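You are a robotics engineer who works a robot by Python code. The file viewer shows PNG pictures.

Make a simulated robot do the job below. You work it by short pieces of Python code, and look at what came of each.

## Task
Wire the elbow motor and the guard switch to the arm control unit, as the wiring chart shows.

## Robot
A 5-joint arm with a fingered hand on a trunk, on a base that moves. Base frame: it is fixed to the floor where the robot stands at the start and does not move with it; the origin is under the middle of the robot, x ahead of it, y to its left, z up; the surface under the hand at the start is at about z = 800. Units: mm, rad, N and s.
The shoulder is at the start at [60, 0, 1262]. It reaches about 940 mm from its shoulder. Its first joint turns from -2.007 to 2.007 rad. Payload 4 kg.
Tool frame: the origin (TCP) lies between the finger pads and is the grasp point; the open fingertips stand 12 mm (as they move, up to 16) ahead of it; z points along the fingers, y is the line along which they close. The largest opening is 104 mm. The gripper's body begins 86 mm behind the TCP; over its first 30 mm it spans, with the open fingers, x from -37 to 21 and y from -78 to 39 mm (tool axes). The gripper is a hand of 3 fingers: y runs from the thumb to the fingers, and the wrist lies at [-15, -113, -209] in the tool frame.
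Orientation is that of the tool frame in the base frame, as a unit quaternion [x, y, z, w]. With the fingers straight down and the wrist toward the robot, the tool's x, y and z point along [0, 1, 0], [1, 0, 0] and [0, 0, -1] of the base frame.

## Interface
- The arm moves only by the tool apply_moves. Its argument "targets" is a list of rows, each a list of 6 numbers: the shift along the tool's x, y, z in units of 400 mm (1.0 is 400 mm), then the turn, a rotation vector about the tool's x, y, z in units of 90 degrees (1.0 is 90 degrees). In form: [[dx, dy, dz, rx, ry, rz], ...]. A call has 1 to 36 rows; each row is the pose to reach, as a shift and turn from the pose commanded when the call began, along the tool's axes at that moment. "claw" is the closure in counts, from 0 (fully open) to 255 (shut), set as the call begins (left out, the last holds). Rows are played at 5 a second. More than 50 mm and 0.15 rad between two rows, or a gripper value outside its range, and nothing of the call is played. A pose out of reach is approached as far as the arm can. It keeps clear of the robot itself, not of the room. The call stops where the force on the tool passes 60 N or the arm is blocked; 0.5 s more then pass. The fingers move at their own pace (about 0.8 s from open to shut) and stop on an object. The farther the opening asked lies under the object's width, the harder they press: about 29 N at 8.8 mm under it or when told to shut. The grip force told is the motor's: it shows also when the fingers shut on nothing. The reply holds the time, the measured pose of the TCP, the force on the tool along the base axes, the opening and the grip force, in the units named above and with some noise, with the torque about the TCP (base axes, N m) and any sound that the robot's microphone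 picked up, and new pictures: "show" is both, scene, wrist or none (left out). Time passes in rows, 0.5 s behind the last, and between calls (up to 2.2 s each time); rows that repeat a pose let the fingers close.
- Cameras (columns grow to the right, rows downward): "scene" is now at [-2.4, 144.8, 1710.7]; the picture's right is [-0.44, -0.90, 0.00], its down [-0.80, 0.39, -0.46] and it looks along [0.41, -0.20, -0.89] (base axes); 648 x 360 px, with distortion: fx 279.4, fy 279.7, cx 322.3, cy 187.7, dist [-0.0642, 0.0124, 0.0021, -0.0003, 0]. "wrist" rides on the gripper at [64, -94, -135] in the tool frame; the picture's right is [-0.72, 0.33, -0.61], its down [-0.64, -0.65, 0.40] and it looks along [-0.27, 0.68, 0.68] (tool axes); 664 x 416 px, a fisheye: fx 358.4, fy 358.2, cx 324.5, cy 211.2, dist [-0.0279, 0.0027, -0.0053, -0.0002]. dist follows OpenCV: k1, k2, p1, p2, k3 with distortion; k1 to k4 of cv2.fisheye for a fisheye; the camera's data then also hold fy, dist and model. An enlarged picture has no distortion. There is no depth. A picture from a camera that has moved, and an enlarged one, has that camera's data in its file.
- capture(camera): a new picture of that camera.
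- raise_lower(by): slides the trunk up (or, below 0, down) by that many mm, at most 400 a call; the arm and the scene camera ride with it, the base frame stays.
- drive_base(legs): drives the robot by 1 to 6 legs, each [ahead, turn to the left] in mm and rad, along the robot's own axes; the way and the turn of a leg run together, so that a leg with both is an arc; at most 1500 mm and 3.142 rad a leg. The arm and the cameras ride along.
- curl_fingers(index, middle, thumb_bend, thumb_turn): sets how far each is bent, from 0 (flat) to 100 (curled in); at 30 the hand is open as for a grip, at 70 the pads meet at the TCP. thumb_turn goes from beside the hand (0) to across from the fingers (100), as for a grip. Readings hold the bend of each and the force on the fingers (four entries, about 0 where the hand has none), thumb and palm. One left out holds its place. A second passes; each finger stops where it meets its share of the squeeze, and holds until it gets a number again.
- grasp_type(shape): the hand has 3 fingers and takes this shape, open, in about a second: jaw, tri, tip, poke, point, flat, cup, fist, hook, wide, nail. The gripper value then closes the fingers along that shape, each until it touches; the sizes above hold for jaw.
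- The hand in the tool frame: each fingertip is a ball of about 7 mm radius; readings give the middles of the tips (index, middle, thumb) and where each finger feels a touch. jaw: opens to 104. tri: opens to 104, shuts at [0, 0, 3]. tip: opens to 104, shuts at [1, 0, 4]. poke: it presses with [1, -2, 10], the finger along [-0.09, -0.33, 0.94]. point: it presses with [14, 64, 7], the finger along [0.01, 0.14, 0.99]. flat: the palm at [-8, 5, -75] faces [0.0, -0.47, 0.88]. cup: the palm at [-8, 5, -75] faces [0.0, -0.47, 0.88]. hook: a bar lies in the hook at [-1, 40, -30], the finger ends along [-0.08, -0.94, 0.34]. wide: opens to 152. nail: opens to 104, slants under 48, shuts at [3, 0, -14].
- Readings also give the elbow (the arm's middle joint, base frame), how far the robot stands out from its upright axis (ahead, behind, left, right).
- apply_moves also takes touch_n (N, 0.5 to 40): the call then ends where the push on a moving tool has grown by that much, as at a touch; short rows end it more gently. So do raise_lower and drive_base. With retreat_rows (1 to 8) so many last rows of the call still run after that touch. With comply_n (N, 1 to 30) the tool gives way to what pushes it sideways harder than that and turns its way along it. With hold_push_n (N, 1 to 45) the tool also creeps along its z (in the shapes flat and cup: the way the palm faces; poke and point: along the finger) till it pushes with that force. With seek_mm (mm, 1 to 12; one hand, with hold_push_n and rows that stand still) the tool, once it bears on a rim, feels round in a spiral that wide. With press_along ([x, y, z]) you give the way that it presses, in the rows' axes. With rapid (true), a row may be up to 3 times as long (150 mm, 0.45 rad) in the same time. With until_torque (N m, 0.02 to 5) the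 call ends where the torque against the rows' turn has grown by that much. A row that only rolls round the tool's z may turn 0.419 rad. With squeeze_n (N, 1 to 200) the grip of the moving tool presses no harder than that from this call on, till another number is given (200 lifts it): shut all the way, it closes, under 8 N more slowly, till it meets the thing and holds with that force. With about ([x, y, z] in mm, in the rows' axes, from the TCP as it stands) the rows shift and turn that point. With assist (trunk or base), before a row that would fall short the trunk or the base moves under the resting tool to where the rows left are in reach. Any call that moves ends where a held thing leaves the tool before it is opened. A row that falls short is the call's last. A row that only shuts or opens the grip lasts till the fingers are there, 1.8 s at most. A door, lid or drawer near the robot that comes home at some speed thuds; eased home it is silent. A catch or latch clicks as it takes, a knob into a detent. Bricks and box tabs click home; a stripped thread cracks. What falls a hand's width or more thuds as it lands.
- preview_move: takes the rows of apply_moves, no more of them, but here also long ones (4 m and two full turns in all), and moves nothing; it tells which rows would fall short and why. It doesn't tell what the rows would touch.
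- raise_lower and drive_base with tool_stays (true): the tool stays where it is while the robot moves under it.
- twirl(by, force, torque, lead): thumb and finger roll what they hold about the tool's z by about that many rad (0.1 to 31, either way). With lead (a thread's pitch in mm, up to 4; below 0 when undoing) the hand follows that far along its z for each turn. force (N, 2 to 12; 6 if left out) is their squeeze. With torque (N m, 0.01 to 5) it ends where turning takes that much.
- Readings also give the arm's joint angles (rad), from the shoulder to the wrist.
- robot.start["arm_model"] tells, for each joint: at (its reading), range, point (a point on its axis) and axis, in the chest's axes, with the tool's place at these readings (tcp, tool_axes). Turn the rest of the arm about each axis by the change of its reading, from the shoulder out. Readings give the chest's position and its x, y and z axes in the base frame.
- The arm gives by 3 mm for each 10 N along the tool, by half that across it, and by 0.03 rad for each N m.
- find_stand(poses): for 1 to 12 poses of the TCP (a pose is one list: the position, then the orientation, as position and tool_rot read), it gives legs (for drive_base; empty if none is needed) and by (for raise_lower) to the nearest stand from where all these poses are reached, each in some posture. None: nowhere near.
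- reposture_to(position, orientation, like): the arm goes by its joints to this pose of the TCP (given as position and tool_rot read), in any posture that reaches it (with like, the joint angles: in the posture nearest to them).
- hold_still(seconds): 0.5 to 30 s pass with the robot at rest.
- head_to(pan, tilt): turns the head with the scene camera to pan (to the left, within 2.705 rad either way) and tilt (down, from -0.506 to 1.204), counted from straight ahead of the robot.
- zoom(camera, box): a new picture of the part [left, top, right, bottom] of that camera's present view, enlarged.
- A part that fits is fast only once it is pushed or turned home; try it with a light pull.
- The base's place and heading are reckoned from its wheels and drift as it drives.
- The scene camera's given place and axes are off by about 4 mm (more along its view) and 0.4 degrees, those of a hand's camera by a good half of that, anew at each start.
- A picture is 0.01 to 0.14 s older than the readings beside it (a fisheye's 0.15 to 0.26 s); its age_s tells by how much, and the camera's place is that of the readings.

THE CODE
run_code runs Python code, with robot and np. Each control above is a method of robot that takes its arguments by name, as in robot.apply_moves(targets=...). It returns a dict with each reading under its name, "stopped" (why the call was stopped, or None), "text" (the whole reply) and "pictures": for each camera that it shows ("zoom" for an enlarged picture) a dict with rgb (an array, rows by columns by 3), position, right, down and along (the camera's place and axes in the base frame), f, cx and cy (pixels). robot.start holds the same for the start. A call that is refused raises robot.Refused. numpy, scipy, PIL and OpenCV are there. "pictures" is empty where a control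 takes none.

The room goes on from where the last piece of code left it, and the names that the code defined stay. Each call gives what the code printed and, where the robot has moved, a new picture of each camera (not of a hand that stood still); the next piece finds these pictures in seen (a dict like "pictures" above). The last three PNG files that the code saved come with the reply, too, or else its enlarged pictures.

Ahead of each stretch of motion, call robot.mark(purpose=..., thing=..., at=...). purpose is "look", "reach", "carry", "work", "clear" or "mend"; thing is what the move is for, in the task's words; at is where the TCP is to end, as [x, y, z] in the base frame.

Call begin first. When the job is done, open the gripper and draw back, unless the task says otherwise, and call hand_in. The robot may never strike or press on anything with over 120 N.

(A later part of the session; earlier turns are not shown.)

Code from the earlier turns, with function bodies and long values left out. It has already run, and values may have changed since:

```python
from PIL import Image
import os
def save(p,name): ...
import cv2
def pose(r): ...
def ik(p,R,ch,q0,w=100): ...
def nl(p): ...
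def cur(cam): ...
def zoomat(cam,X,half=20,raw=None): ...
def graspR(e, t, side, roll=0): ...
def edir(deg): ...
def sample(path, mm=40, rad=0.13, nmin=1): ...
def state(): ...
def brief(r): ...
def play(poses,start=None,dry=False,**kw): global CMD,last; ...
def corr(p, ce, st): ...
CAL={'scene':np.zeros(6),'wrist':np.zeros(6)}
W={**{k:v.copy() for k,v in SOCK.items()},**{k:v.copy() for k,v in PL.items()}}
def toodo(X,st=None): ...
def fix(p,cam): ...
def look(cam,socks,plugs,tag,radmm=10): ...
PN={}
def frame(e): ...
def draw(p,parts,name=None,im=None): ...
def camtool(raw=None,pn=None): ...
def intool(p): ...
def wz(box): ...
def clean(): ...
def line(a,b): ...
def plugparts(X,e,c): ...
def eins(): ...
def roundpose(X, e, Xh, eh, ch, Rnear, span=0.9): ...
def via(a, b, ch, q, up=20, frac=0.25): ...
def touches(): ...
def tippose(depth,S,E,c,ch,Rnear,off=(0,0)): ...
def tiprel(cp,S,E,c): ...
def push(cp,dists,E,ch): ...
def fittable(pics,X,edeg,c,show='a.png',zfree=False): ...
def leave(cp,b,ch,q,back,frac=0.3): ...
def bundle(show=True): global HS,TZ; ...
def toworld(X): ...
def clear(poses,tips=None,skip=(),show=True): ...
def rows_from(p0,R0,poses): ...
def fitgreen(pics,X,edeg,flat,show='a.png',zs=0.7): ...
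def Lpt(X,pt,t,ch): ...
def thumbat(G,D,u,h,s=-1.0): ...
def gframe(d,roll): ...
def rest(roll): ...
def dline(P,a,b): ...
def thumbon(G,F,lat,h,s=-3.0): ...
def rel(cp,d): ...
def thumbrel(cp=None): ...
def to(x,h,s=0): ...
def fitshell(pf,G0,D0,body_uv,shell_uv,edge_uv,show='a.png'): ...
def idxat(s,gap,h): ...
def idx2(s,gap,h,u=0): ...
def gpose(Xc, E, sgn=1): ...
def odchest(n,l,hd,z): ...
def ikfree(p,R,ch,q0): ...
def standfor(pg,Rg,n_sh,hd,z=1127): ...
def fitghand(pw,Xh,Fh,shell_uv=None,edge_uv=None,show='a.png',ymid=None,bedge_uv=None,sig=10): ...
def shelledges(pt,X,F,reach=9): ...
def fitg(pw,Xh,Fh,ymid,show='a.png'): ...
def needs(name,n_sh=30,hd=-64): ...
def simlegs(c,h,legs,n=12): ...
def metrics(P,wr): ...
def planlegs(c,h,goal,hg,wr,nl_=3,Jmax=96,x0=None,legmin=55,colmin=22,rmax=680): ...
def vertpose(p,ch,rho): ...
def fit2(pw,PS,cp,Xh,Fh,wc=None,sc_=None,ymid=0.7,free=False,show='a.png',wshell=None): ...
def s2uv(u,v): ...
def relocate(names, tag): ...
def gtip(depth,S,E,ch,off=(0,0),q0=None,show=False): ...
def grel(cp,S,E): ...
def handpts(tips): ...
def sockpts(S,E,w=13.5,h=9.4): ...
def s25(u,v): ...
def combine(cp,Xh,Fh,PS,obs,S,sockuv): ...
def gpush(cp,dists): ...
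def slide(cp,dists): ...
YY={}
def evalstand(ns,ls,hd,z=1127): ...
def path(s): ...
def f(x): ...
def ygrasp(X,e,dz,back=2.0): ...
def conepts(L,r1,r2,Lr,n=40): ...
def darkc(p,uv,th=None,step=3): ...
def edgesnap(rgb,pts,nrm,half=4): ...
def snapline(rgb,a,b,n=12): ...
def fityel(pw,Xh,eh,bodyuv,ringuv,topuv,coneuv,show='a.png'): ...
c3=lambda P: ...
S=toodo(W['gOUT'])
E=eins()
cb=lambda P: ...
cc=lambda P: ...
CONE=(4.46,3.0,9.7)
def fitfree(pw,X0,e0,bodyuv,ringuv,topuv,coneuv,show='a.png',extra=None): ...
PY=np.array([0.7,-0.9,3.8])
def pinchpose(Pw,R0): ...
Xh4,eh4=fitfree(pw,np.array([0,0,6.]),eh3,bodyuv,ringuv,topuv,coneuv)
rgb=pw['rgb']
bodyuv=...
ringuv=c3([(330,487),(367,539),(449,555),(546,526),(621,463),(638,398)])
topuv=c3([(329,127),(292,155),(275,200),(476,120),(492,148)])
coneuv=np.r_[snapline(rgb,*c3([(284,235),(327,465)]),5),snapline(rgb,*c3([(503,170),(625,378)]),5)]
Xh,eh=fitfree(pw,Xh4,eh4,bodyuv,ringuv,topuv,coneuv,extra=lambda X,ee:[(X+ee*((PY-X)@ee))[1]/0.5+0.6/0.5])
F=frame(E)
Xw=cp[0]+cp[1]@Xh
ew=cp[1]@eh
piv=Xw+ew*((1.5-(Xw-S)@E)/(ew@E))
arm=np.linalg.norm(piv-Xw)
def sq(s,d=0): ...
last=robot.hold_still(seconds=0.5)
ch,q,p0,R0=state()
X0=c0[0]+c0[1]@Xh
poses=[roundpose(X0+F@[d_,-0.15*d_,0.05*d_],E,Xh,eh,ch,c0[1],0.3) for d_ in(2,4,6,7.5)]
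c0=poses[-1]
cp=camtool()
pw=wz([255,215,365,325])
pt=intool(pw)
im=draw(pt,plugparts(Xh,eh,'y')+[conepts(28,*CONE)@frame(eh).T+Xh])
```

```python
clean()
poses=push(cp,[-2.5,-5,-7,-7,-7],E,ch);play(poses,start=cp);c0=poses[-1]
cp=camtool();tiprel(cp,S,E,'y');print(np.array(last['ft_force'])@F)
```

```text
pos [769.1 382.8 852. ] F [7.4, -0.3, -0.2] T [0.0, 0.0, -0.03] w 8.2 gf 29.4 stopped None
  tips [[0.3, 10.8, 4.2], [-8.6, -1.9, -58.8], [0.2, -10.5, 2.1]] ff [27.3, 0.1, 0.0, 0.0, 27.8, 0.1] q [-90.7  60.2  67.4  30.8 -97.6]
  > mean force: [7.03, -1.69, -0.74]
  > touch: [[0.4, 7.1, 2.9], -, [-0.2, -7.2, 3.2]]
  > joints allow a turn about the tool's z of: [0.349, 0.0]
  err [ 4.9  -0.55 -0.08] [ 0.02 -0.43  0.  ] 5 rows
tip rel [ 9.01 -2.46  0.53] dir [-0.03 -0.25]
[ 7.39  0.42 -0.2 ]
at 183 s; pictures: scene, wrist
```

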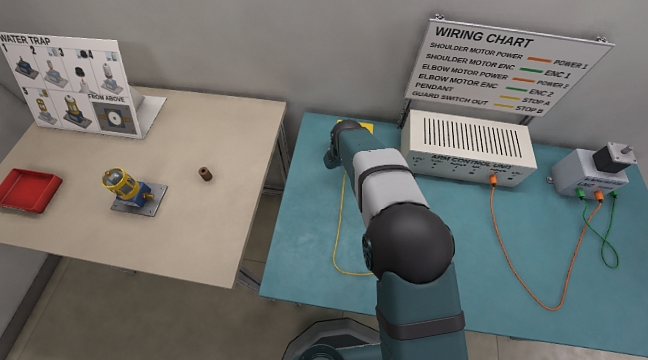

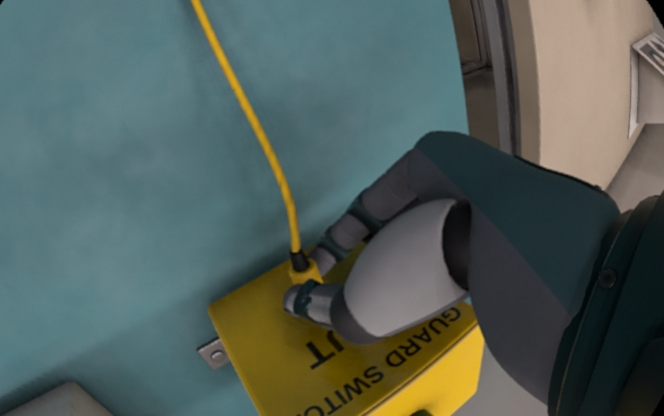

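```python
clean();ch,q,p0,R0=state()
pz=fix(zoomat('scene',toodo(W['y2']),14),'scene');save(pz,'a.png')
Y2=YY['y2'][0];eY=edir(-66.9)
pb=ygrasp(Y2,eY,50)
c1=(c0[0]+E*3,c0[1])
g,qb=leave(c1,pb,ch,q,-42*c0[1][:,2]+[0,0,14],frac=0.35);poses=[c1]+sample(g,mm=32,rad=0.11);clear(poses[3:],tips=[[0,20,4],[-8,-3,-50],[0,-21,3]]);print(np.degrees(qb))
print([np.round(nl(toworld(p_+R_@[0,20,4])[0])).tolist() for p_,R_ in poses])
robot.mark(purpose='reach',thing='yellow lead plug for STOP B',at=[float(v) for v in ygrasp(Y2,eY,2)[0]])
play(poses,start=c0,claw=203)
last=robot.hold_still(seconds=0.5)
```

```text
{}
[-58.9   38.45 141.64 -56.42 -59.78]
[[729.0, 461.0, 837.0], [723.0, 467.0, 850.0], [709.0, 476.0, 875.0], [691.0, 453.0, 878.0], [675.0, 428.0, 877.0], [660.0, 402.0, 875.0], [644.0, 376.0, 872.0], [629.0, 350.0, 870.0], [613.0, 324.0, 868.0], [598.0, 298.0, 867.0], [582.0, 271.0, 865.0], [566.0, 244.0, 863.0], [550.0, 217.0, 861.0], [534.0, 190.0, 859.0], [518.0, 163.0, 857.0], [510.0, 149.0, 857.0]]
pos [500.5 104.3 858.7] F [-0.8, -0.6, -0.1] T [-0.01, -0.02, -0.01] w 21.1 gf 0.0 stopped None
  tips [[-0.1, 17.5, 3.2], [-8.9, -4.0, -48.5], [0.2, -18.3, 2.9]] ff [0.0, 0.1, 0.1, 0.0, 0.0, 0.0] q [-59.2  38.7 141.6 -57.1 -59.7]
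  > joints allow a turn about the tool's z of: [0.0, 0.0]
  err [ 0.23  2.21 -0.6 ] [ 0.07 -0.47  0.23] 16 rows
at 187 s; pictures: scene, wrist, a.png
```

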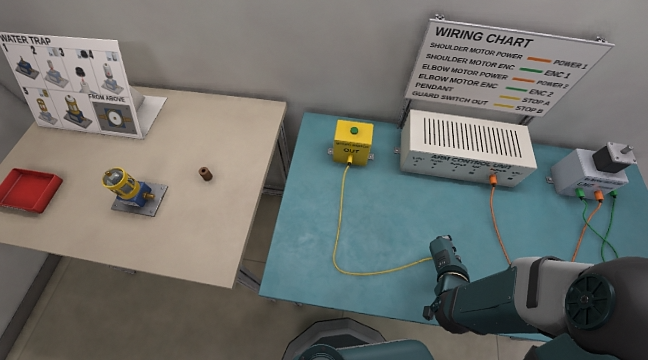

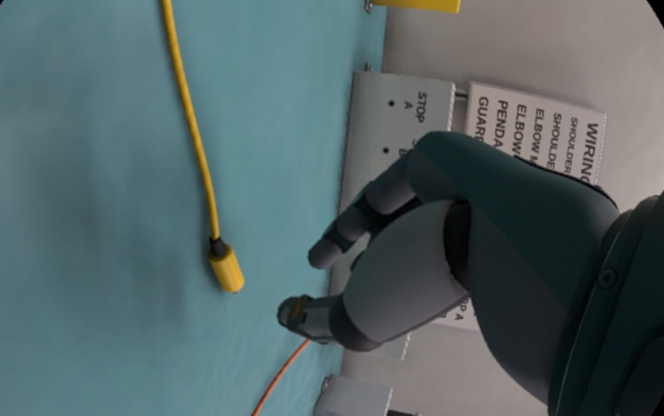

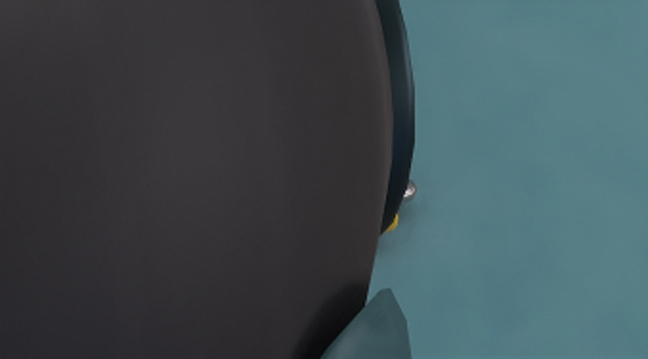

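```python
clean()
pz=fix(zoomat('scene',S-E*12,13),'scene');draw(pz,plugparts(S-E*14,E,'y'),'b.png')
look('wrist',['uA','uB'],[],'s5c',radmm=8);bundle(False);print(PN['s5c'])
raw=cur('wrist');p=corr(zoomat('wrist',Y2,55,raw),CAL['wrist']+PN['s5c'],np.zeros(3))
Y2,D2y=fittable([p],Y2,-66.9,'y',show='a.png');print(nl(toworld(Y2)[0]))
```

```text
uA [321.2 354.8] off mm [-0.6  2.4] area mm2 42.1 1.0
uB [320.1 350.3] off mm [-0.6  2.2] area mm2 37.5 1.0
[ 0.15 -0.6  -0.16  0.12  0.03 -0.01]
plug [502.58  96.97 806.83] dir -66.4 cost 1.6
[493.91 137.55 806.83]
at 187 s; pictures: b.png, obs_wrist.png, a.png
```

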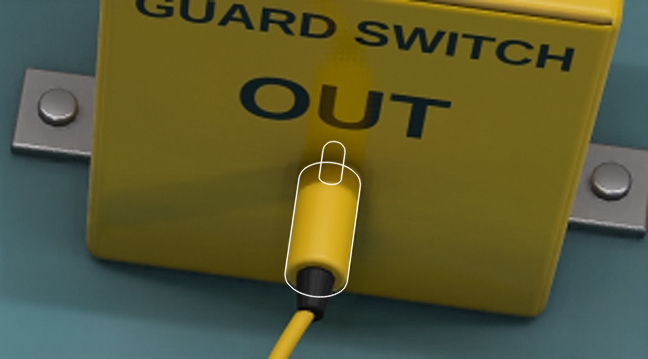

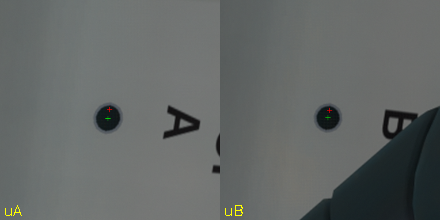

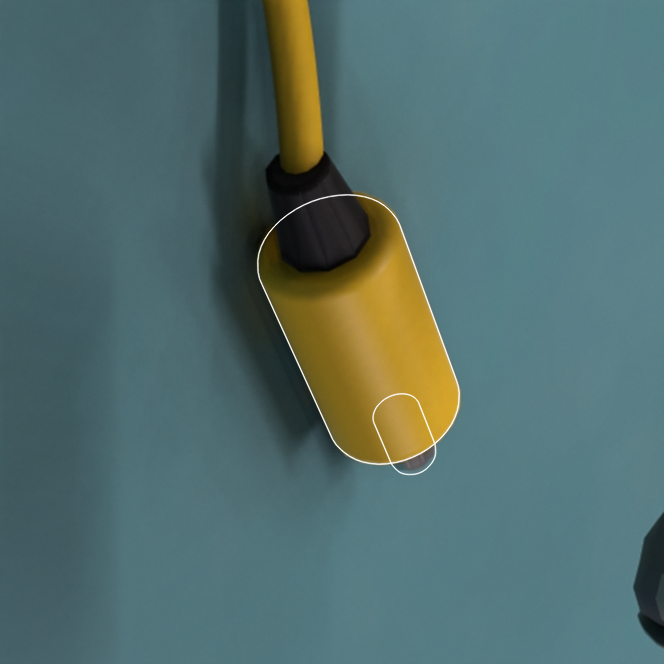

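```python
clean();ch,q,p0,R0=state();cp=camtool(pn=PN['s5c']);eY=edir(D2y);lat=frame(eY)[:,1]
tg=lambda dz:ygrasp(Y2+lat*0.8,eY,dz,back=4.0)
poses=[line(cp,tg(12))(s_) for s_ in(.25,.6,.88)]+[tg(12)]
play(poses,start=cp)
c0=poses[-1];poses=[tg(dz) for dz in(8,5,3.5,2,1)]
play(poses,start=c0,touch_n=2)
cp=camtool();tips=np.array(last['fingertips'])@cp[1].T+cp[0];print((tips-Y2)@frame(eY))
cp=pose(last);tips=np.array(last['fingertips'])@cp[1].T+cp[0];print((tips-Y2)@frame(eY))
```

```text
pos [498.7 101.2 823.2] F [0.2, 0.1, -0.6] T [0.02, -0.01, 0.01] w 21.1 gf 0.0 stopped None
  tips [[-0.1, 17.5, 3.2], [-8.9, -4.0, -48.5], [0.2, -18.3, 2.9]] ff [0.0, 0.1, 0.0, 0.0, 0.1, 0.0] q [-58.8  46.6 139.  -62.7 -60.6]
  > joints allow a turn about the tool's z of: [0.0, 0.0]
  err [-1.88 -1.6   2.11] [ 0.14  0.05 -0.28] 4 rows
pos [498.5 101.  811.3] F [0.6, 0.5, -0.3] T [-0.01, -0.03, -0.01] w 21.1 gf 0.0 stopped None
  tips [[-0.1, 17.5, 3.2], [-8.9, -4.0, -48.5], [0.2, -18.3, 2.9]] ff [0.0, 0.0, 0.0, 0.0, 0.0, 0.0] q [-58.8  48.8 138.1 -63.9 -60.6]
  > joints allow a turn about the tool's z of: [0.0, 0.0]
  err [-2.08 -1.8   1.21] [ 0.28 -0.12 -0.12] 5 rows
[[ -3.3   14.51   1.39]
 [-35.07  -6.89  43.16]
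 [ -3.82 -21.29   1.38]]
[[ -2.88  15.38   2.42]
 [-34.68  -6.21  44.08]
 [ -3.38 -20.42   2.27]]
at 190 s; pictures: scene, wrist
```

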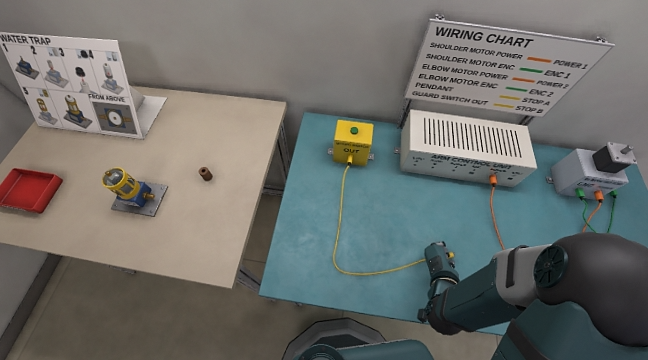

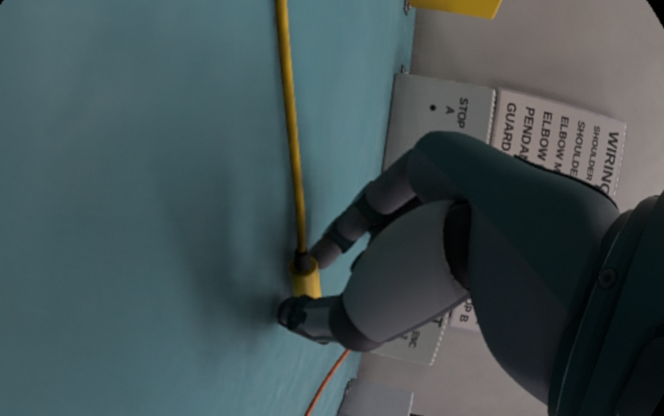

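```python
clean();c0=poses[-1]
poses=[(c0[0]+lat*a+[0,0,-b],c0[1]) for a,b in((1.8,0.3),(2.6,1.3),(2.6,2.5))]
play(poses,start=c0,touch_n=2)
last=robot.apply_moves(targets=[[0]*6]*4,claw=255);brief(last)
cp=camtool();pw=wz([255,215,365,325]);save(pw,'a.png');print(cp[1].T@(Y2-cp[0]),cp[1].T@eY)
Image.fromarray(cv2.resize(pw['rgb'][150:470,130:450],None,fx=3,fy=3,interpolation=cv2.INTER_CUBIC)).save('b.png')
```

```text
pos [499.4 101.7 811.5] F [0.6, -0.1, 1.4] T [-0.04, 0.03, -0.02] w 21.2 gf 0.1 stopped stopped in row 3: the force on the tool changed by as much as was asked; the commanded pose now lies on the row's line, as far along as the tool got
  tips [[-0.1, 17.5, 3.2], [-8.9, -4.0, -48.5], [-0.5, -18.3, 3.1]] ff [0.0, 0.0, 0.0, 0.1, 1.1, 0.0] q [-58.9  49.  137.7 -63.8 -60.5]
  > touch: [-, -, [3.0, -22.0, 13.4]]
  > joints allow a turn about the tool's z of: [0.0, 0.0]
  > stopped in row 3: the force on the tool changed by as much as was asked; the commanded pose now lies on the row's line, as far along as the tool got
  err [-3.56 -2.14  3.91] [ 0.24 -0.09 -0.04] 3 rows
pos [499.3 101.9 811.8] F [0.6, -0.7, 1.9] T [-0.08, 0.0, 0.0] w 8.8 gf 26.2 stopped None
  tips [[1.8, 9.4, 4.4], [-7.7, -3.6, -53.0], [0.1, -11.4, 1.9]] ff [23.5, 0.0, 0.1, 0.1, 22.6, 0.0] q [-58.9  49.  137.8 -63.9 -60.5]
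  > mean force: [0.27, 0.09, 1.83]
  > touch: [[1.3, 6.8, 3.8], -, [0.7, -6.6, 3.4]]
  > joints allow a turn about the tool's z of: [0.0, 0.0]
[-2.04  0.5   6.1 ] [-0.68  0.    0.73]
at 193 s; pictures: scene, wrist, a.png, b.png
```

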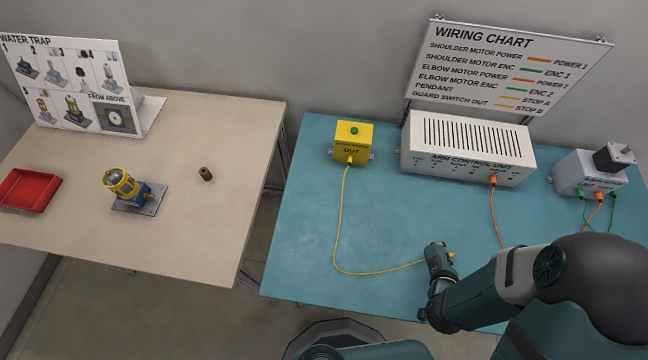

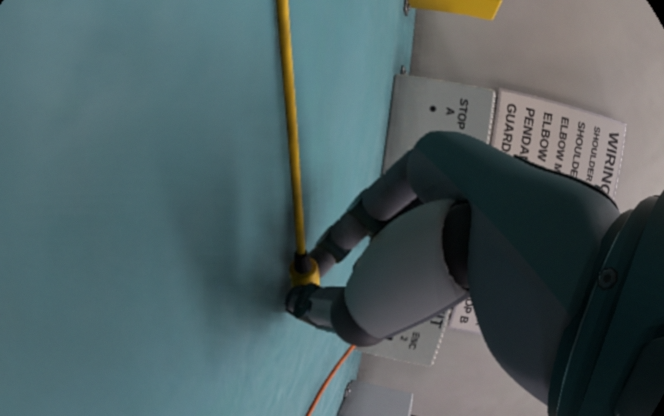

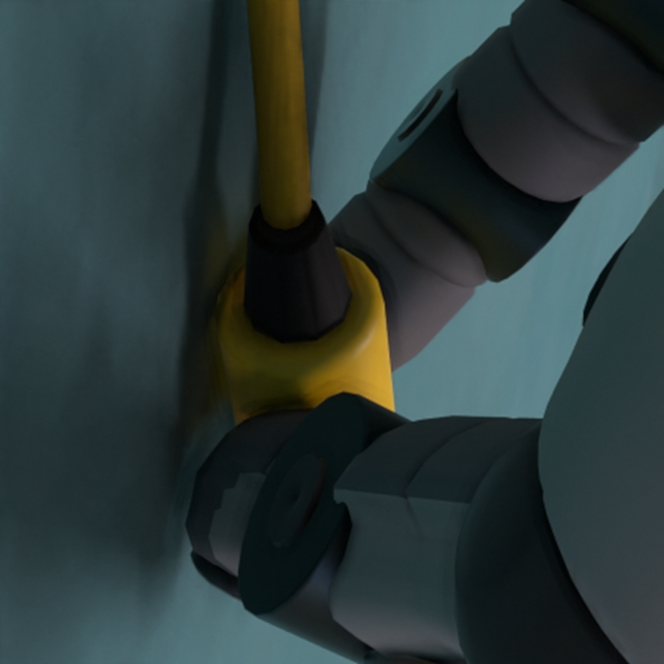

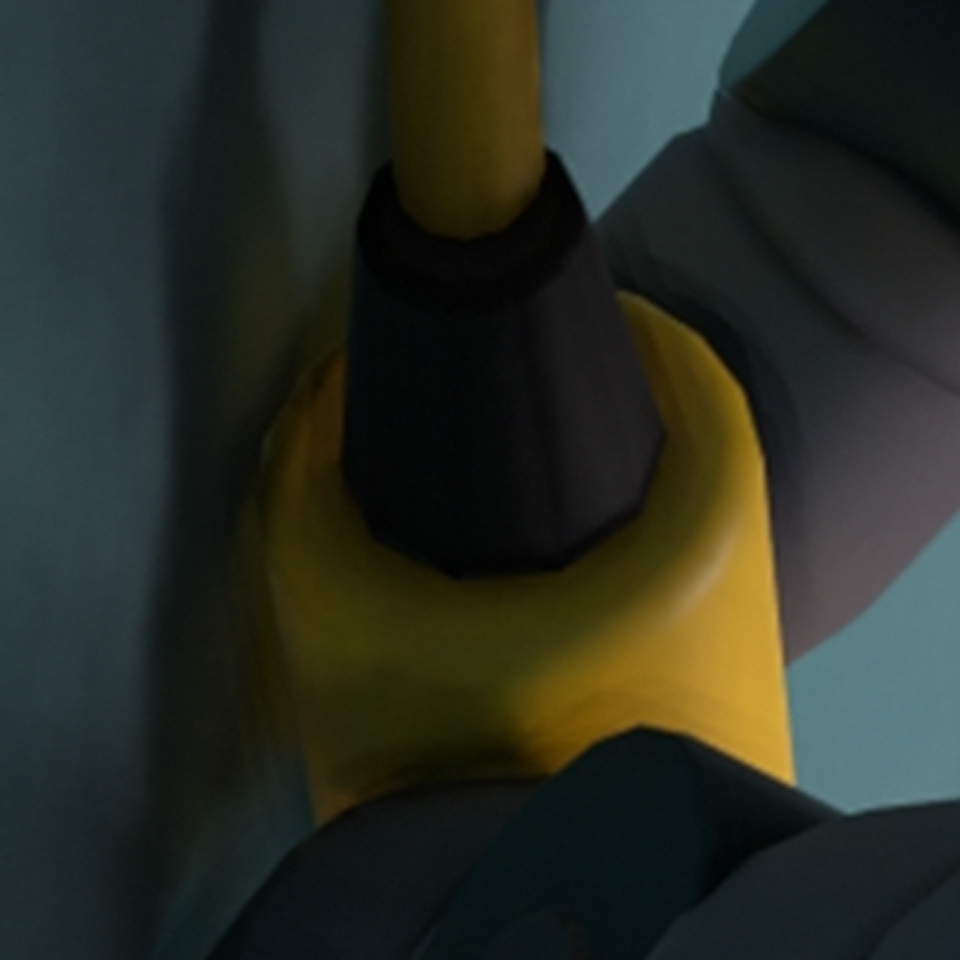

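```python
clean();ch,q,p0,R0=state();cp=(p0,R0)
Xh=np.array([-1.7,-0.8,6.6]);eh=np.array([-0.68,-0.07,0.73]);eh/=np.linalg.norm(eh)
S=toodo(W['uB']);E=eins();F=frame(E)
pb=roundpose(S+F@[-30-23.2,0,4],E,Xh,eh,ch,graspR(E,np.radians(47),'R'),1.3)
g,qb=via(cp,pb,ch,q,up=45,frac=0.35);poses=sample(g,mm=30,rad=0.11);print(np.degrees(qb),len(poses),np.degrees(np.arcsin(pb[1][2,1])));clear(poses[3:])
clear([tippose(9.2,S,E,'y',ch,pb[1])])
print([np.round(nl(toworld(p_)[0])).tolist() for p_,R_ in poses])
robot.mark(purpose='carry',thing='yellow lead plug to STOP B',at=[float(v) for v in pb[0]])
play(poses,start=cp)
last=robot.hold_still(seconds=0.5);brief(last)
pw=wz([255,215,365,325]);save(pw,'a.png')
Image.fromarray(cv2.resize(pw['rgb'][150:470,130:450],None,fx=3,fy=3,interpolation=cv2.INTER_CUBIC)).save('b.png')
look('wrist',['uA','uB','uP1'],[],'s5d',radmm=8)
```

```text
[ -69.14   48.32   98.86   -0.04 -131.64] 15 -52.51698715146985
{'table': (32.8, 11, 2)}
{'unit': (7.5, 0, 1), 'table': (28.9, 0, 2)}
[[490.0, 142.0, 827.0], [499.0, 144.0, 849.0], [514.0, 149.0, 855.0], [530.0, 153.0, 857.0], [545.0, 157.0, 856.0], [561.0, 161.0, 856.0], [577.0, 165.0, 856.0], [592.0, 169.0, 856.0], [607.0, 173.0, 856.0], [623.0, 177.0, 856.0], [638.0, 181.0, 856.0], [654.0, 185.0, 856.0], [669.0, 189.0, 856.0], [684.0, 193.0, 855.0], [692.0, 195.0, 855.0]]
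pos [706.1 133.9 853.1] F [0.3, 0.6, -0.4] T [0.0, -0.01, 0.01] w 9.2 gf 13.4 stopped None
  tips [[1.6, 12.0, 3.8], [-8.1, -1.9, -58.4], [2.3, -12.5, 2.5]] ff [11.2, 0.0, 0.0, 0.0, 11.2, 0.0] q [ -69.2   48.8   98.3    0.  -131.4]
  > touch: [[2.1, 6.3, 3.7], -, [2.4, -7.3, 4.6]]
  > joints allow a turn about the tool's z of: [0.0, 0.0]
  err [ 1.11 -1.23 -2.24] [ 0.13 -0.08 -0.07] 15 rows
pos [706.  133.9 853.1] F [0.3, 0.1, -0.5] T [-0.03, 0.01, -0.03] w 9.2 gf 13.3 stopped None
  tips [[1.6, 12.0, 3.8], [-8.1, -1.9, -58.4], [2.3, -12.5, 2.5]] ff [11.1, 0.0, 0.0, 0.1, 11.1, 0.0] q [ -69.2   48.8   98.3   -0.1 -131.4]
  > mean force: [0.34, 0.51, 0.07]
  > touch: [[2.2, 6.2, 4.0], -, [2.2, -7.5, 3.6]]
uA no blob
uB [332.4 314.7] off mm [-0.5  0.7] area mm2 36.1 1.0
uP1 [364.7 296.9] off mm [-0.4  0.7] area mm2 58.6 1.0
at 197 s; pictures: scene, wrist, a.png, b.png, obs_wrist.png
```

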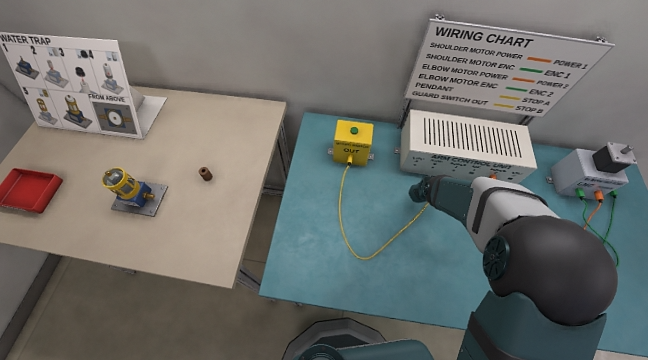

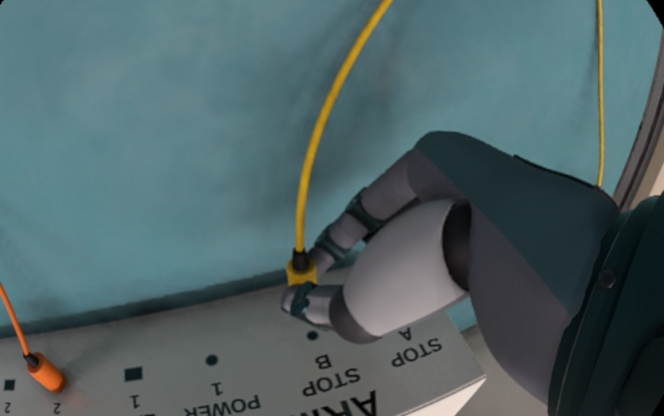

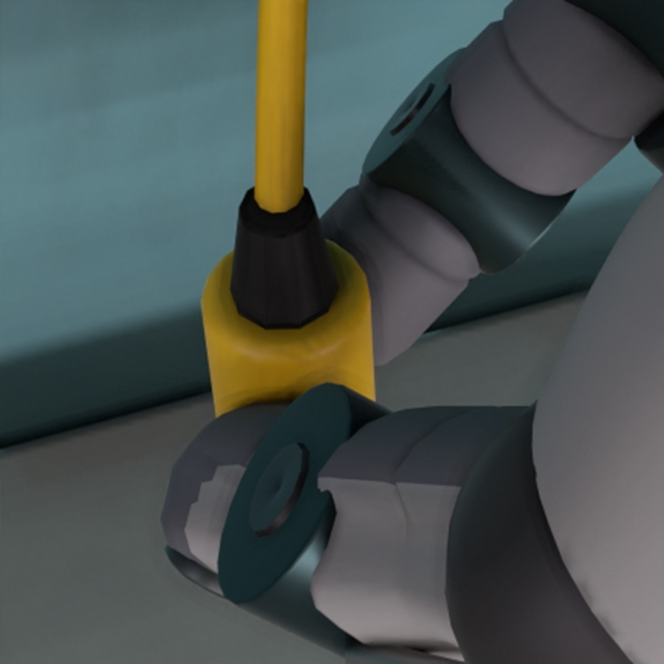

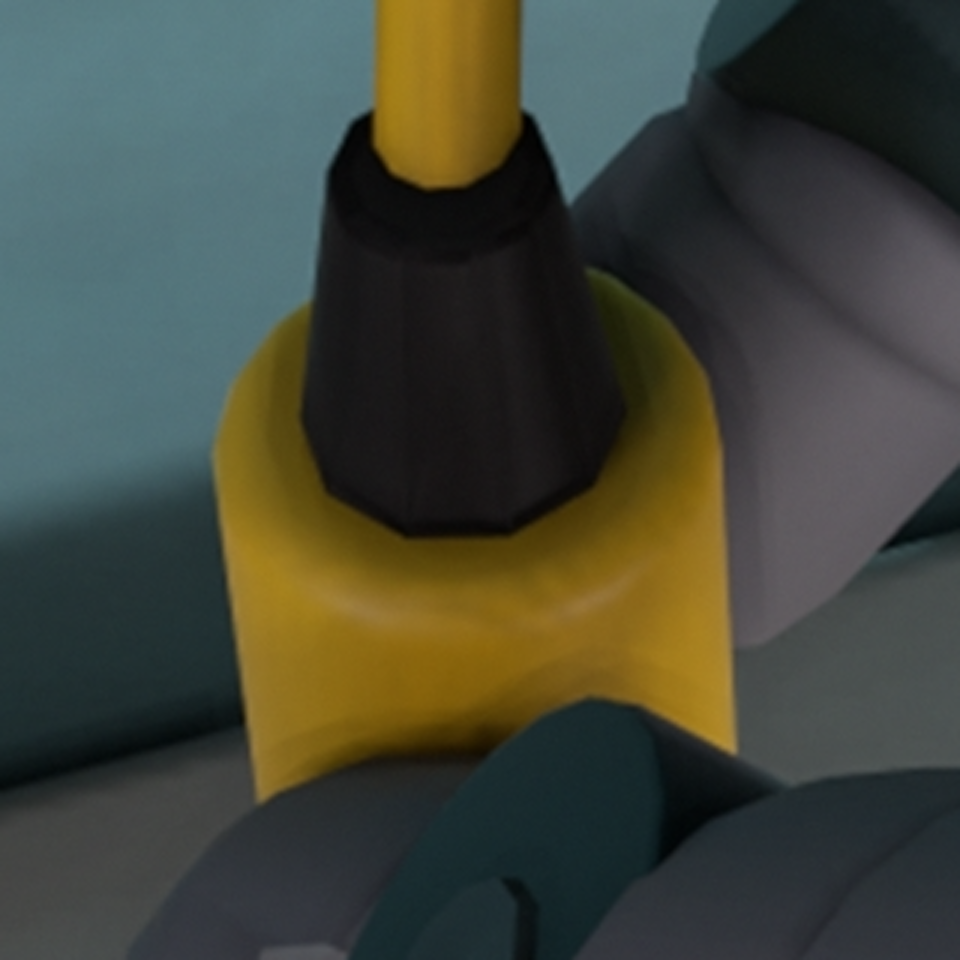

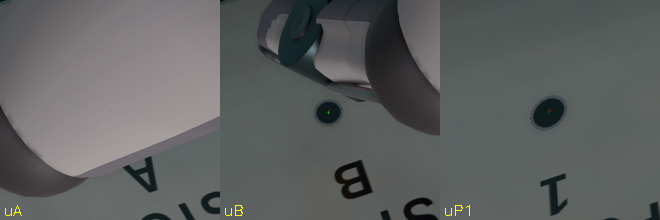

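```python
clean();rgb=pw['rgb'];TOUCH=touches();bundle(False)
bodyuv=np.r_[snapline(rgb,*c3([(217,495),(256,790)]),12),snapline(rgb,*c3([(723,480),(736,740)]),12),c3([(213,455),(232,385),(272,330),(312,300),(588,267),(620,281),(672,320),(708,378),(722,448)])]
ringuv=c3([(302,415),(327,491),(408,536),(510,534),(597,483),(627,408)]);topuv=c3([(372,110),(349,124),(327,170),(524,111),(538,123),(557,178)])
coneuv=np.r_[snapline(rgb,*c3([(324,200),(304,395)]),5),snapline(rgb,*c3([(564,205),(621,385)]),5)]
ym=(TOUCH[0]+TOUCH[1])/2;tp=np.array(last['fingertips']);pm=(tp[0]+tp[2])/2
Xh,eh=fitfree(pw,Xh,eh,bodyuv,ringuv,topuv,coneuv,extra=lambda X,ee:[((X+ee*((pm-X)@ee))[1]-ym[1])/0.5])
d=pm-Xh;print('pinch along',d@eh,'axis off tips',-(d-eh*(d@eh)))
ch,q,p0,R0=state();cp=camtool(pn=PN['s5d']);S=toodo(W['uB']);tiprel(cp,S,E,'y')
```

```text
[5, 5, 5, 5, 5, 5, 5, 5, 5]
X [ 1.25 -0.52  6.39] e [-0.68 -0.06  0.73] dims [-0.01  0.02 -0.09 -0.02 -0.01 -0.02] sd [0.28 0.35 0.5 ] [0.98 0.48] cost 4.5
pinch along -2.8682809474463395 axis off tips [ 1.24 -0.1   1.14]
tip rel [-30.85  -2.61   0.2 ] dir [ 0.01 -0.6 ]
at 197 s; pictures: a.png
```

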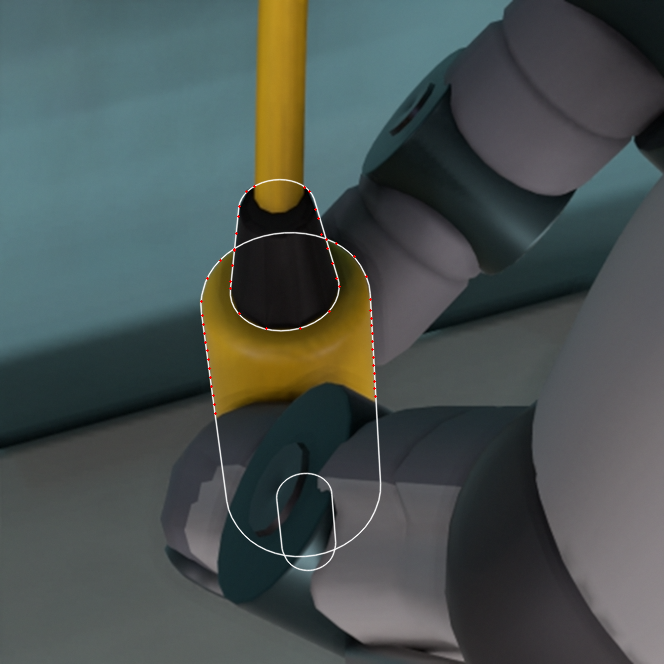

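```python
clean();off=(-0.3,0.3)
b1=tippose(-16,S,E,'y',ch,cp[1],off);b2=tippose(-5,S,E,'y',ch,b1[1],off)
poses=[line(cp,b1)(0.35),line(cp,b1)(0.75),b1,tippose(-9,S,E,'y',ch,b1[1],off),b2]
play(poses,start=cp)
c1=camtool();v1=(c1[0]+c1[1]@(Xh+eh*23.2)-S)@F;c2=pose(last);v2=(c2[0]+c2[1]@(Xh+eh*23.2)-S)@F;print(v1,v2)
err=((v1+v2)/2)[1:]-off;o2=np.array(off)-0.5*err;print(o2)
assert np.abs(err).max()<2.5
poses=[tippose(d_,S,E,'y',ch,b2[1],o2) for d_ in(-3,-1,1,3,5,7,9)]
robot.mark(purpose='work',thing='yellow lead plug into STOP B',at=[float(v) for v in tippose(9.2,S,E,'y',ch,b2[1])[0]])
play(poses,start=b2,touch_n=4)
last=robot.hold_still(seconds=0.5);brief(last)
cp=camtool();tiprel(cp,S,E,'y');tiprel(pose(last),S,E,'y');print(np.array(last['ft_force'])@F)
pw=wz([255,215,365,325]);pt=intool(pw)
im=draw(pt,plugparts(Xh,eh,'y')+[conepts(28,*CONE)@frame(eh).T+Xh]);Image.fromarray(im).save('a.png')
Image.fromarray(cv2.resize(pw['rgb'][150:470,130:450],None,fx=3,fy=3,interpolation=cv2.INTER_CUBIC)).save('b.png')
```

```text
pos [733.  133.  853.2] F [-0.5, -0.7, -0.1] T [0.01, 0.0, -0.01] w 9.2 gf 12.7 stopped None
  tips [[1.6, 12.0, 3.8], [-8.1, -1.9, -58.4], [2.3, -12.5, 2.5]] ff [11.2, 0.0, 0.0, 0.0, 11.2, 0.1] q [ -69.6   51.5   92.4    2.7 -131. ]
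  > touch: [[2.3, 6.2, 3.9], -, [2.5, -7.3, 2.9]]
  > joints allow a turn about the tool's z of: [0.0, 0.0]
  err [ 0.65 -0.57  0.33] [-0.01  0.21  0.11] 5 rows
[-5.94 -1.43  0.34] [-4.3  -0.75  0.54]
[0.1  0.23]
pos [740.6 131.7 855.2] F [0.1, 0.4, -0.1] T [0.01, 0.01, -0.02] w 8.8 gf 23.2 stopped stopped in row 7: the force on the tool changed by as much as was asked; the commanded pose now lies on the row's line, as far along as the tool got
  tips [[1.1, 11.4, 3.9], [-8.1, -1.9, -58.4], [0.6, -11.6, 1.6]] ff [19.6, 0.1, 0.0, 0.1, 19.9, 0.0] q [ -69.7   52.6   90.2    3.9 -130.9]
  > touch: [[1.6, 6.8, 4.2], -, [1.5, -5.8, 3.3]]
  > joints allow a turn about the tool's z of: [0.0, 0.0]
  > stopped in row 7: the force on the tool changed by as much as was asked; the commanded pose now lies on the row's line, as far along as the tool got
  err [-5.72 -0.9   2.39] [-0.07  0.12  0.16] 7 rows
pos [740.3 131.7 855. ] F [-0.6, -0.4, -0.6] T [0.02, 0.0, -0.01] w 8.8 gf 13.1 stopped None
  tips [[1.1, 11.4, 3.9], [-7.4, -2.4, -60.9], [0.6, -11.6, 1.6]] ff [11.7, 0.0, 0.0, 0.0, 11.7, 0.1] q [ -69.7   52.5   90.2    3.9 -130.9]
  > mean force: [-0.48, -0.12, -0.13]
  > touch: [[0.8, 7.4, 3.8], -, [2.0, -5.2, 2.7]]
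tip rel [ 3.72 -2.32  0.67] dir [ 0.01 -0.13]
tip rel [ 3.1  -1.31  2.38] dir [ 0.16 -0.11]
[-0.56 -0.46 -0.6 ]
at 201 s; pictures: scene, wrist, a.png, b.png
```

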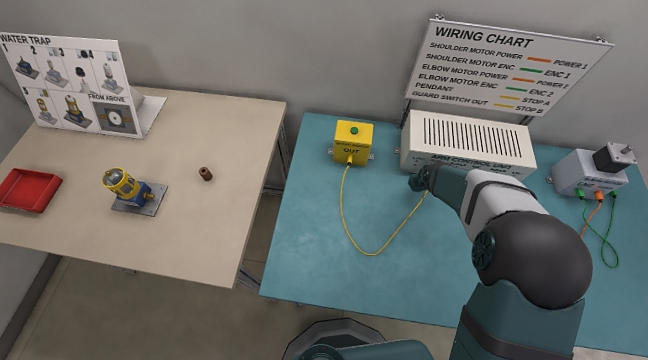

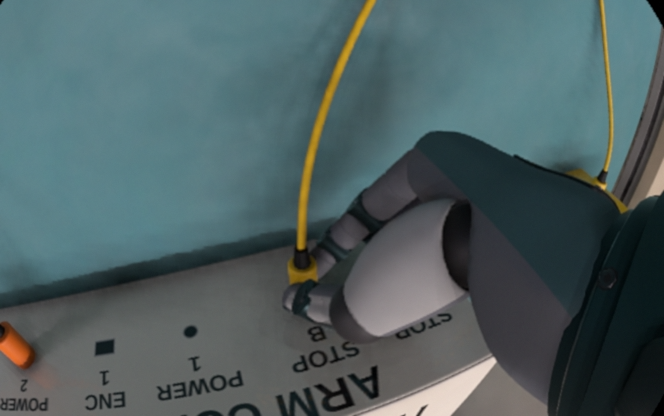

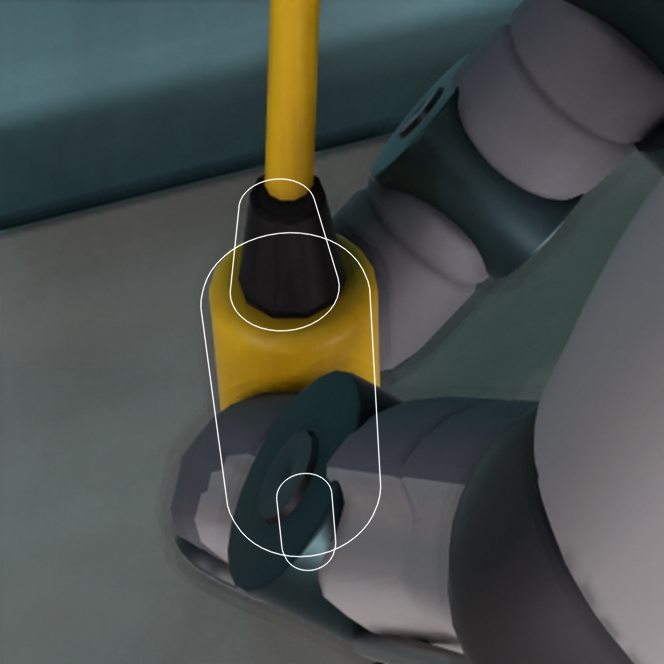

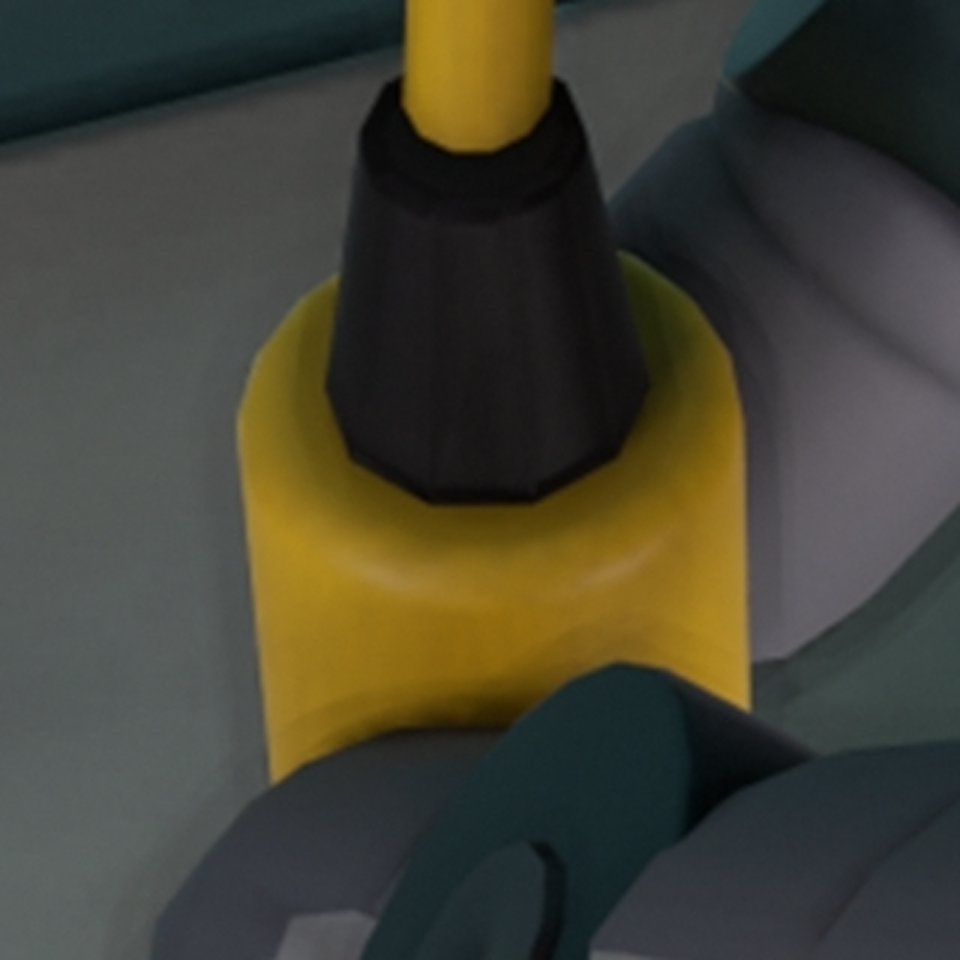

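```python
clean();rgb=pw['rgb'];TOUCH=touches()
def yrefit(pw,Xh,eh,bl,br,arc,ring,top,cl,cr,show='a.png'):
    rgb=pw['rgb'];bodyuv=np.r_[snapline(rgb,*c3(bl),12),snapline(rgb,*c3(br),12),c3(arc)];coneuv=np.r_[snapline(rgb,*c3(cl),5),snapline(rgb,*c3(cr),5)]
    tp=np.array(last['fingertips']);pm=(tp[0]+tp[2])/2
    X,e=fitfree(pw,Xh,eh,bodyuv,c3(ring),c3(top),coneuv,show,extra=lambda X,ee:[((X+ee*((pm-X)@ee))[1]-pm[1]-0.1)/0.5])
    d=pm-X;print('pinch along',d@e,'axis off tips',-(d-e*(d@e)));return X,e
Xh,eh=yrefit(pw,Xh,eh,[(240,465),(271,770)],[(745,450),(751,700)],[(237,425),(255,357),(298,300),(337,274),(618,250),(640,258),(693,296),(730,353),(745,424)],[(326,385),(351,461),(431,504),(533,503),(618,458),(650,385)],[(400,76),(382,90),(360,137),(554,77),(567,88),(586,142)],[(356,165),(329,365)],[(592,170),(644,362)])
tiprel(cp,S,E,'y');ch,q,p0,R0=state()
poses=push(cp,[2,4,6],E,ch);play(poses,start=cp,touch_n=9);c0=poses[-1]
cp=camtool();tiprel(cp,S,E,'y');print(np.array(last['ft_force'])@F)
pw=wz([255,215,365,325]);pt=intool(pw)
im=draw(pt,plugparts(Xh,eh,'y')+[conepts(28,*CONE)@frame(eh).T+Xh]);Image.fromarray(im).save('a.png')
Image.fromarray(cv2.resize(pw['rgb'][150:470,130:450],None,fx=3,fy=3,interpolation=cv2.INTER_CUBIC)).save('b.png')
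```

```text
[3, 3, 3, 3, 3, 3, 3, 3, 3]
X [1.14 0.02 6.13] e [-0.67 -0.09  0.73] dims [ 0.    0.   -0.06 -0.02 -0.06  0.  ] sd [0.27 0.35 0.49] [1.01 0.47] cost 2.5
pinch along -2.2756325168420592 axis off tips [1.82 0.33 1.71]
tip rel [ 3.56 -2.36  0.99] dir [-1.41  1.31]
pos [742.9 131.8 852.5] F [-5.4, 0.9, 0.2] T [0.0, -0.03, -0.04] w 9.4 gf 29.4 stopped None
  tips [[1.1, 11.4, 3.9], [-8.4, -2.5, -58.5], [1.9, -11.7, 2.5]] ff [22.6, 0.1, 0.0, 0.0, 22.6, 0.1] q [ -69.7   52.9   89.6    4.4 -130.9]
  > touch: [[-0.3, 6.3, 4.0], -, [2.1, -5.8, 2.8]]
  > joints allow a turn about the tool's z of: [0.0, 0.0]
  err [-3.91  1.67 -0.8 ] [0.09 0.14 0.23] 3 rows
tip rel [ 4.21 -0.84  0.39] dir [-1.34  1.03]
[-5.46  0.37  0.2 ]
at 202 s; pictures: scene, wrist, a.png, b.png
```

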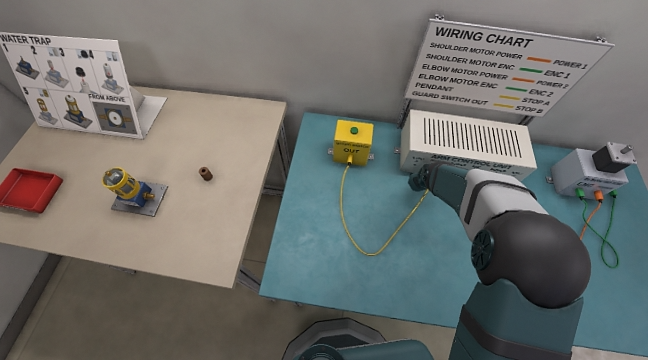

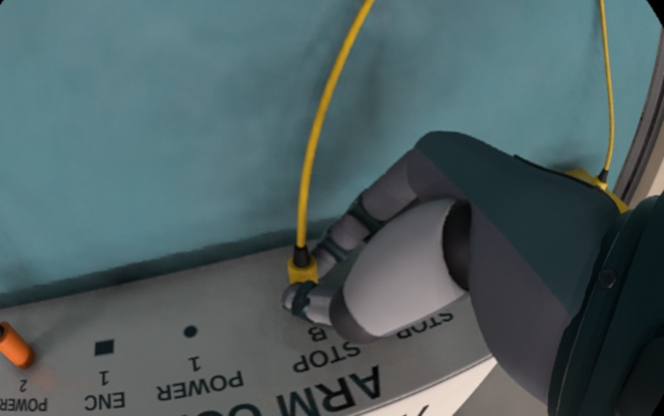

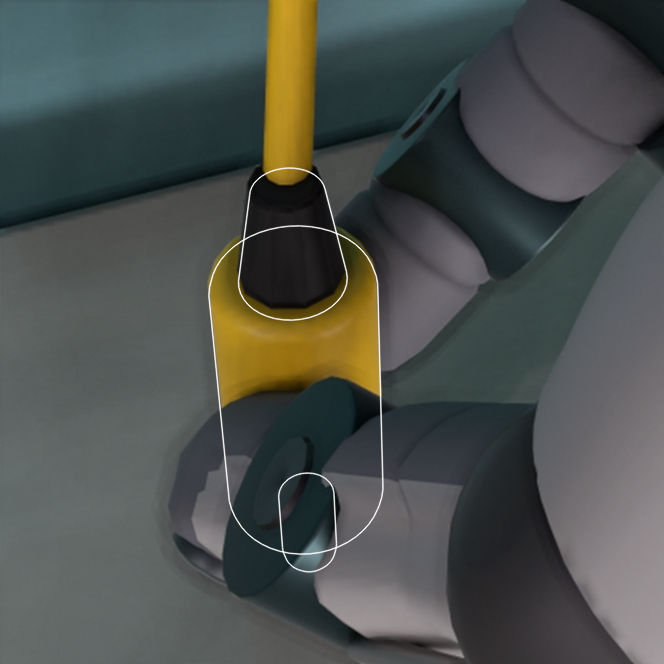

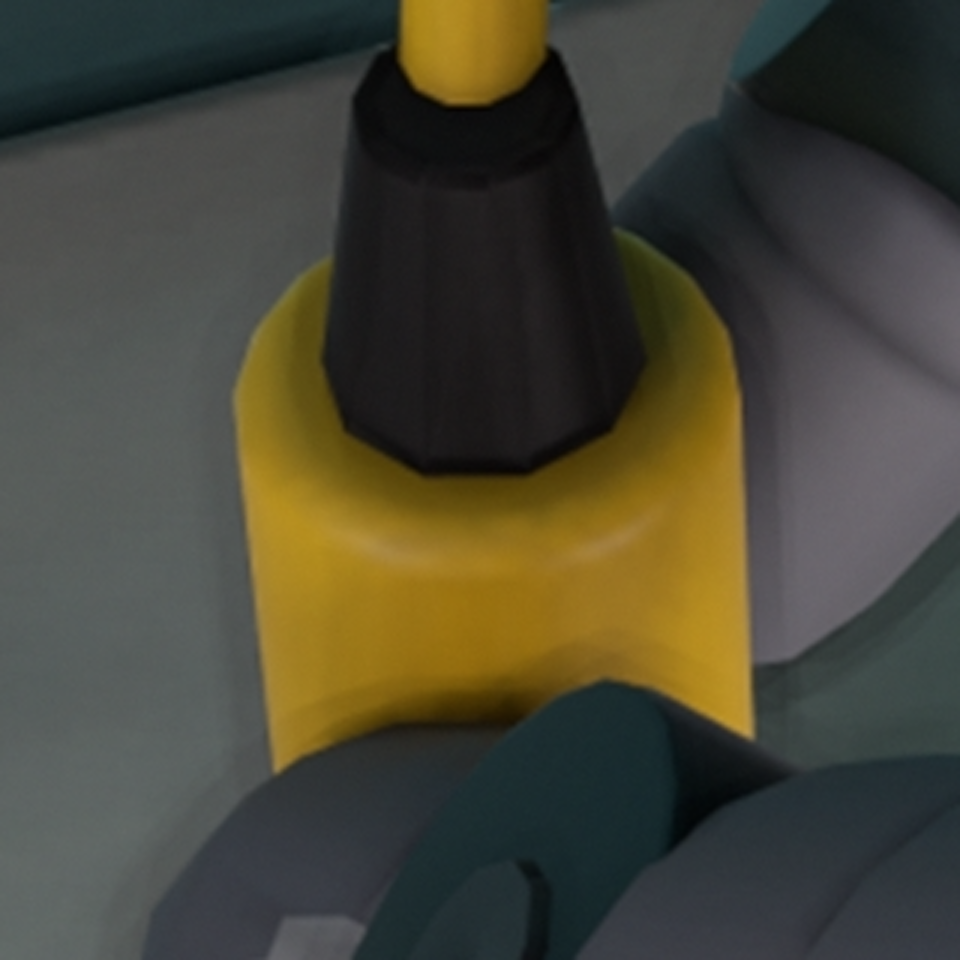

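```python
clean()
Xa,ea=yrefit(pw,Xh,eh,[(237,440),(273,760)],[(742,425),(754,725)],[(233,400),(250,337),(294,281),(330,256),(613,227),(636,235),(688,273),(726,330),(741,398)],[(322,360),(346,430),(425,475),(527,474),(613,430),(647,357)],[(396,44),(376,56),(353,101),(550,43),(561,55),(580,104)],[(349,130),(325,340)],[(587,135),(641,335)],'c.png')
print('tip',(cp[0]+cp[1]@(Xa+23.2*ea)-S)@F,np.degrees((cp[1]@ea)@F))
X0=c0[0]+c0[1]@Xh;e0=c0[1]@eh
poses=[roundpose(X0+F@[d_,0,0],e0,Xh,eh,ch,c0[1],0.3) for d_ in(2,4)];play(poses,start=c0);c0=poses[-1]
cp=camtool();tiprel(cp,S,E,'y');print(np.array(last['ft_force'])@F)
pw=wz([255,215,365,325]);pt=intool(pw)
im=draw(pt,plugparts(Xa,ea,'y')+[conepts(28,*CONE)@frame(ea).T+Xa]);Image.fromarray(im).save('a.png');os.remove('c.png')
Image.fromarray(cv2.resize(pw['rgb'][150:470,130:450],None,fx=3,fy=3,interpolation=cv2.INTER_CUBIC)).save('b.png')
```

```text
[4, 4, 4, 4, 4, 4, 4, 4, 4]
X [1.56 0.08 5.55] e [-0.68 -0.11  0.72] dims [-0.    0.01 -0.04 -0.03 -0.03 -0.01] sd [0.26 0.35 0.48] [1.   0.48] cost 3.1
pinch along -1.6220126470692093 axis off tips [1.17 0.42 1.18]
tip [ 3.47 -0.7   1.03] [57.23 -1.18  2.53]
pos [745.  133.4 853.6] F [-12.0, 0.9, 0.7] T [0.0, 0.05, -0.04] w 8.5 gf 28.6 stopped None
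  tips [[1.1, 11.4, 3.9], [-8.4, -2.5, -58.5], [1.3, -10.5, 2.0]] ff [29.4, 0.0, 0.0, 0.1, 29.5, 0.1] q [ -69.7   53.2   88.8    5.  -130.8]
  > touch: [[1.5, 7.5, 4.2], -, [1.2, -5.9, 2.2]]
  > joints allow a turn about the tool's z of: [0.0, 0.0]
  err [-5.79  3.67  0.3 ] [0.23 0.24 0.11] 2 rows
tip rel [ 6.17 -1.49  0.2 ] dir [-1.44  0.98]
[-12.03  -0.28   0.7 ]
at 203 s; pictures: scene, wrist, a.png, b.png
```

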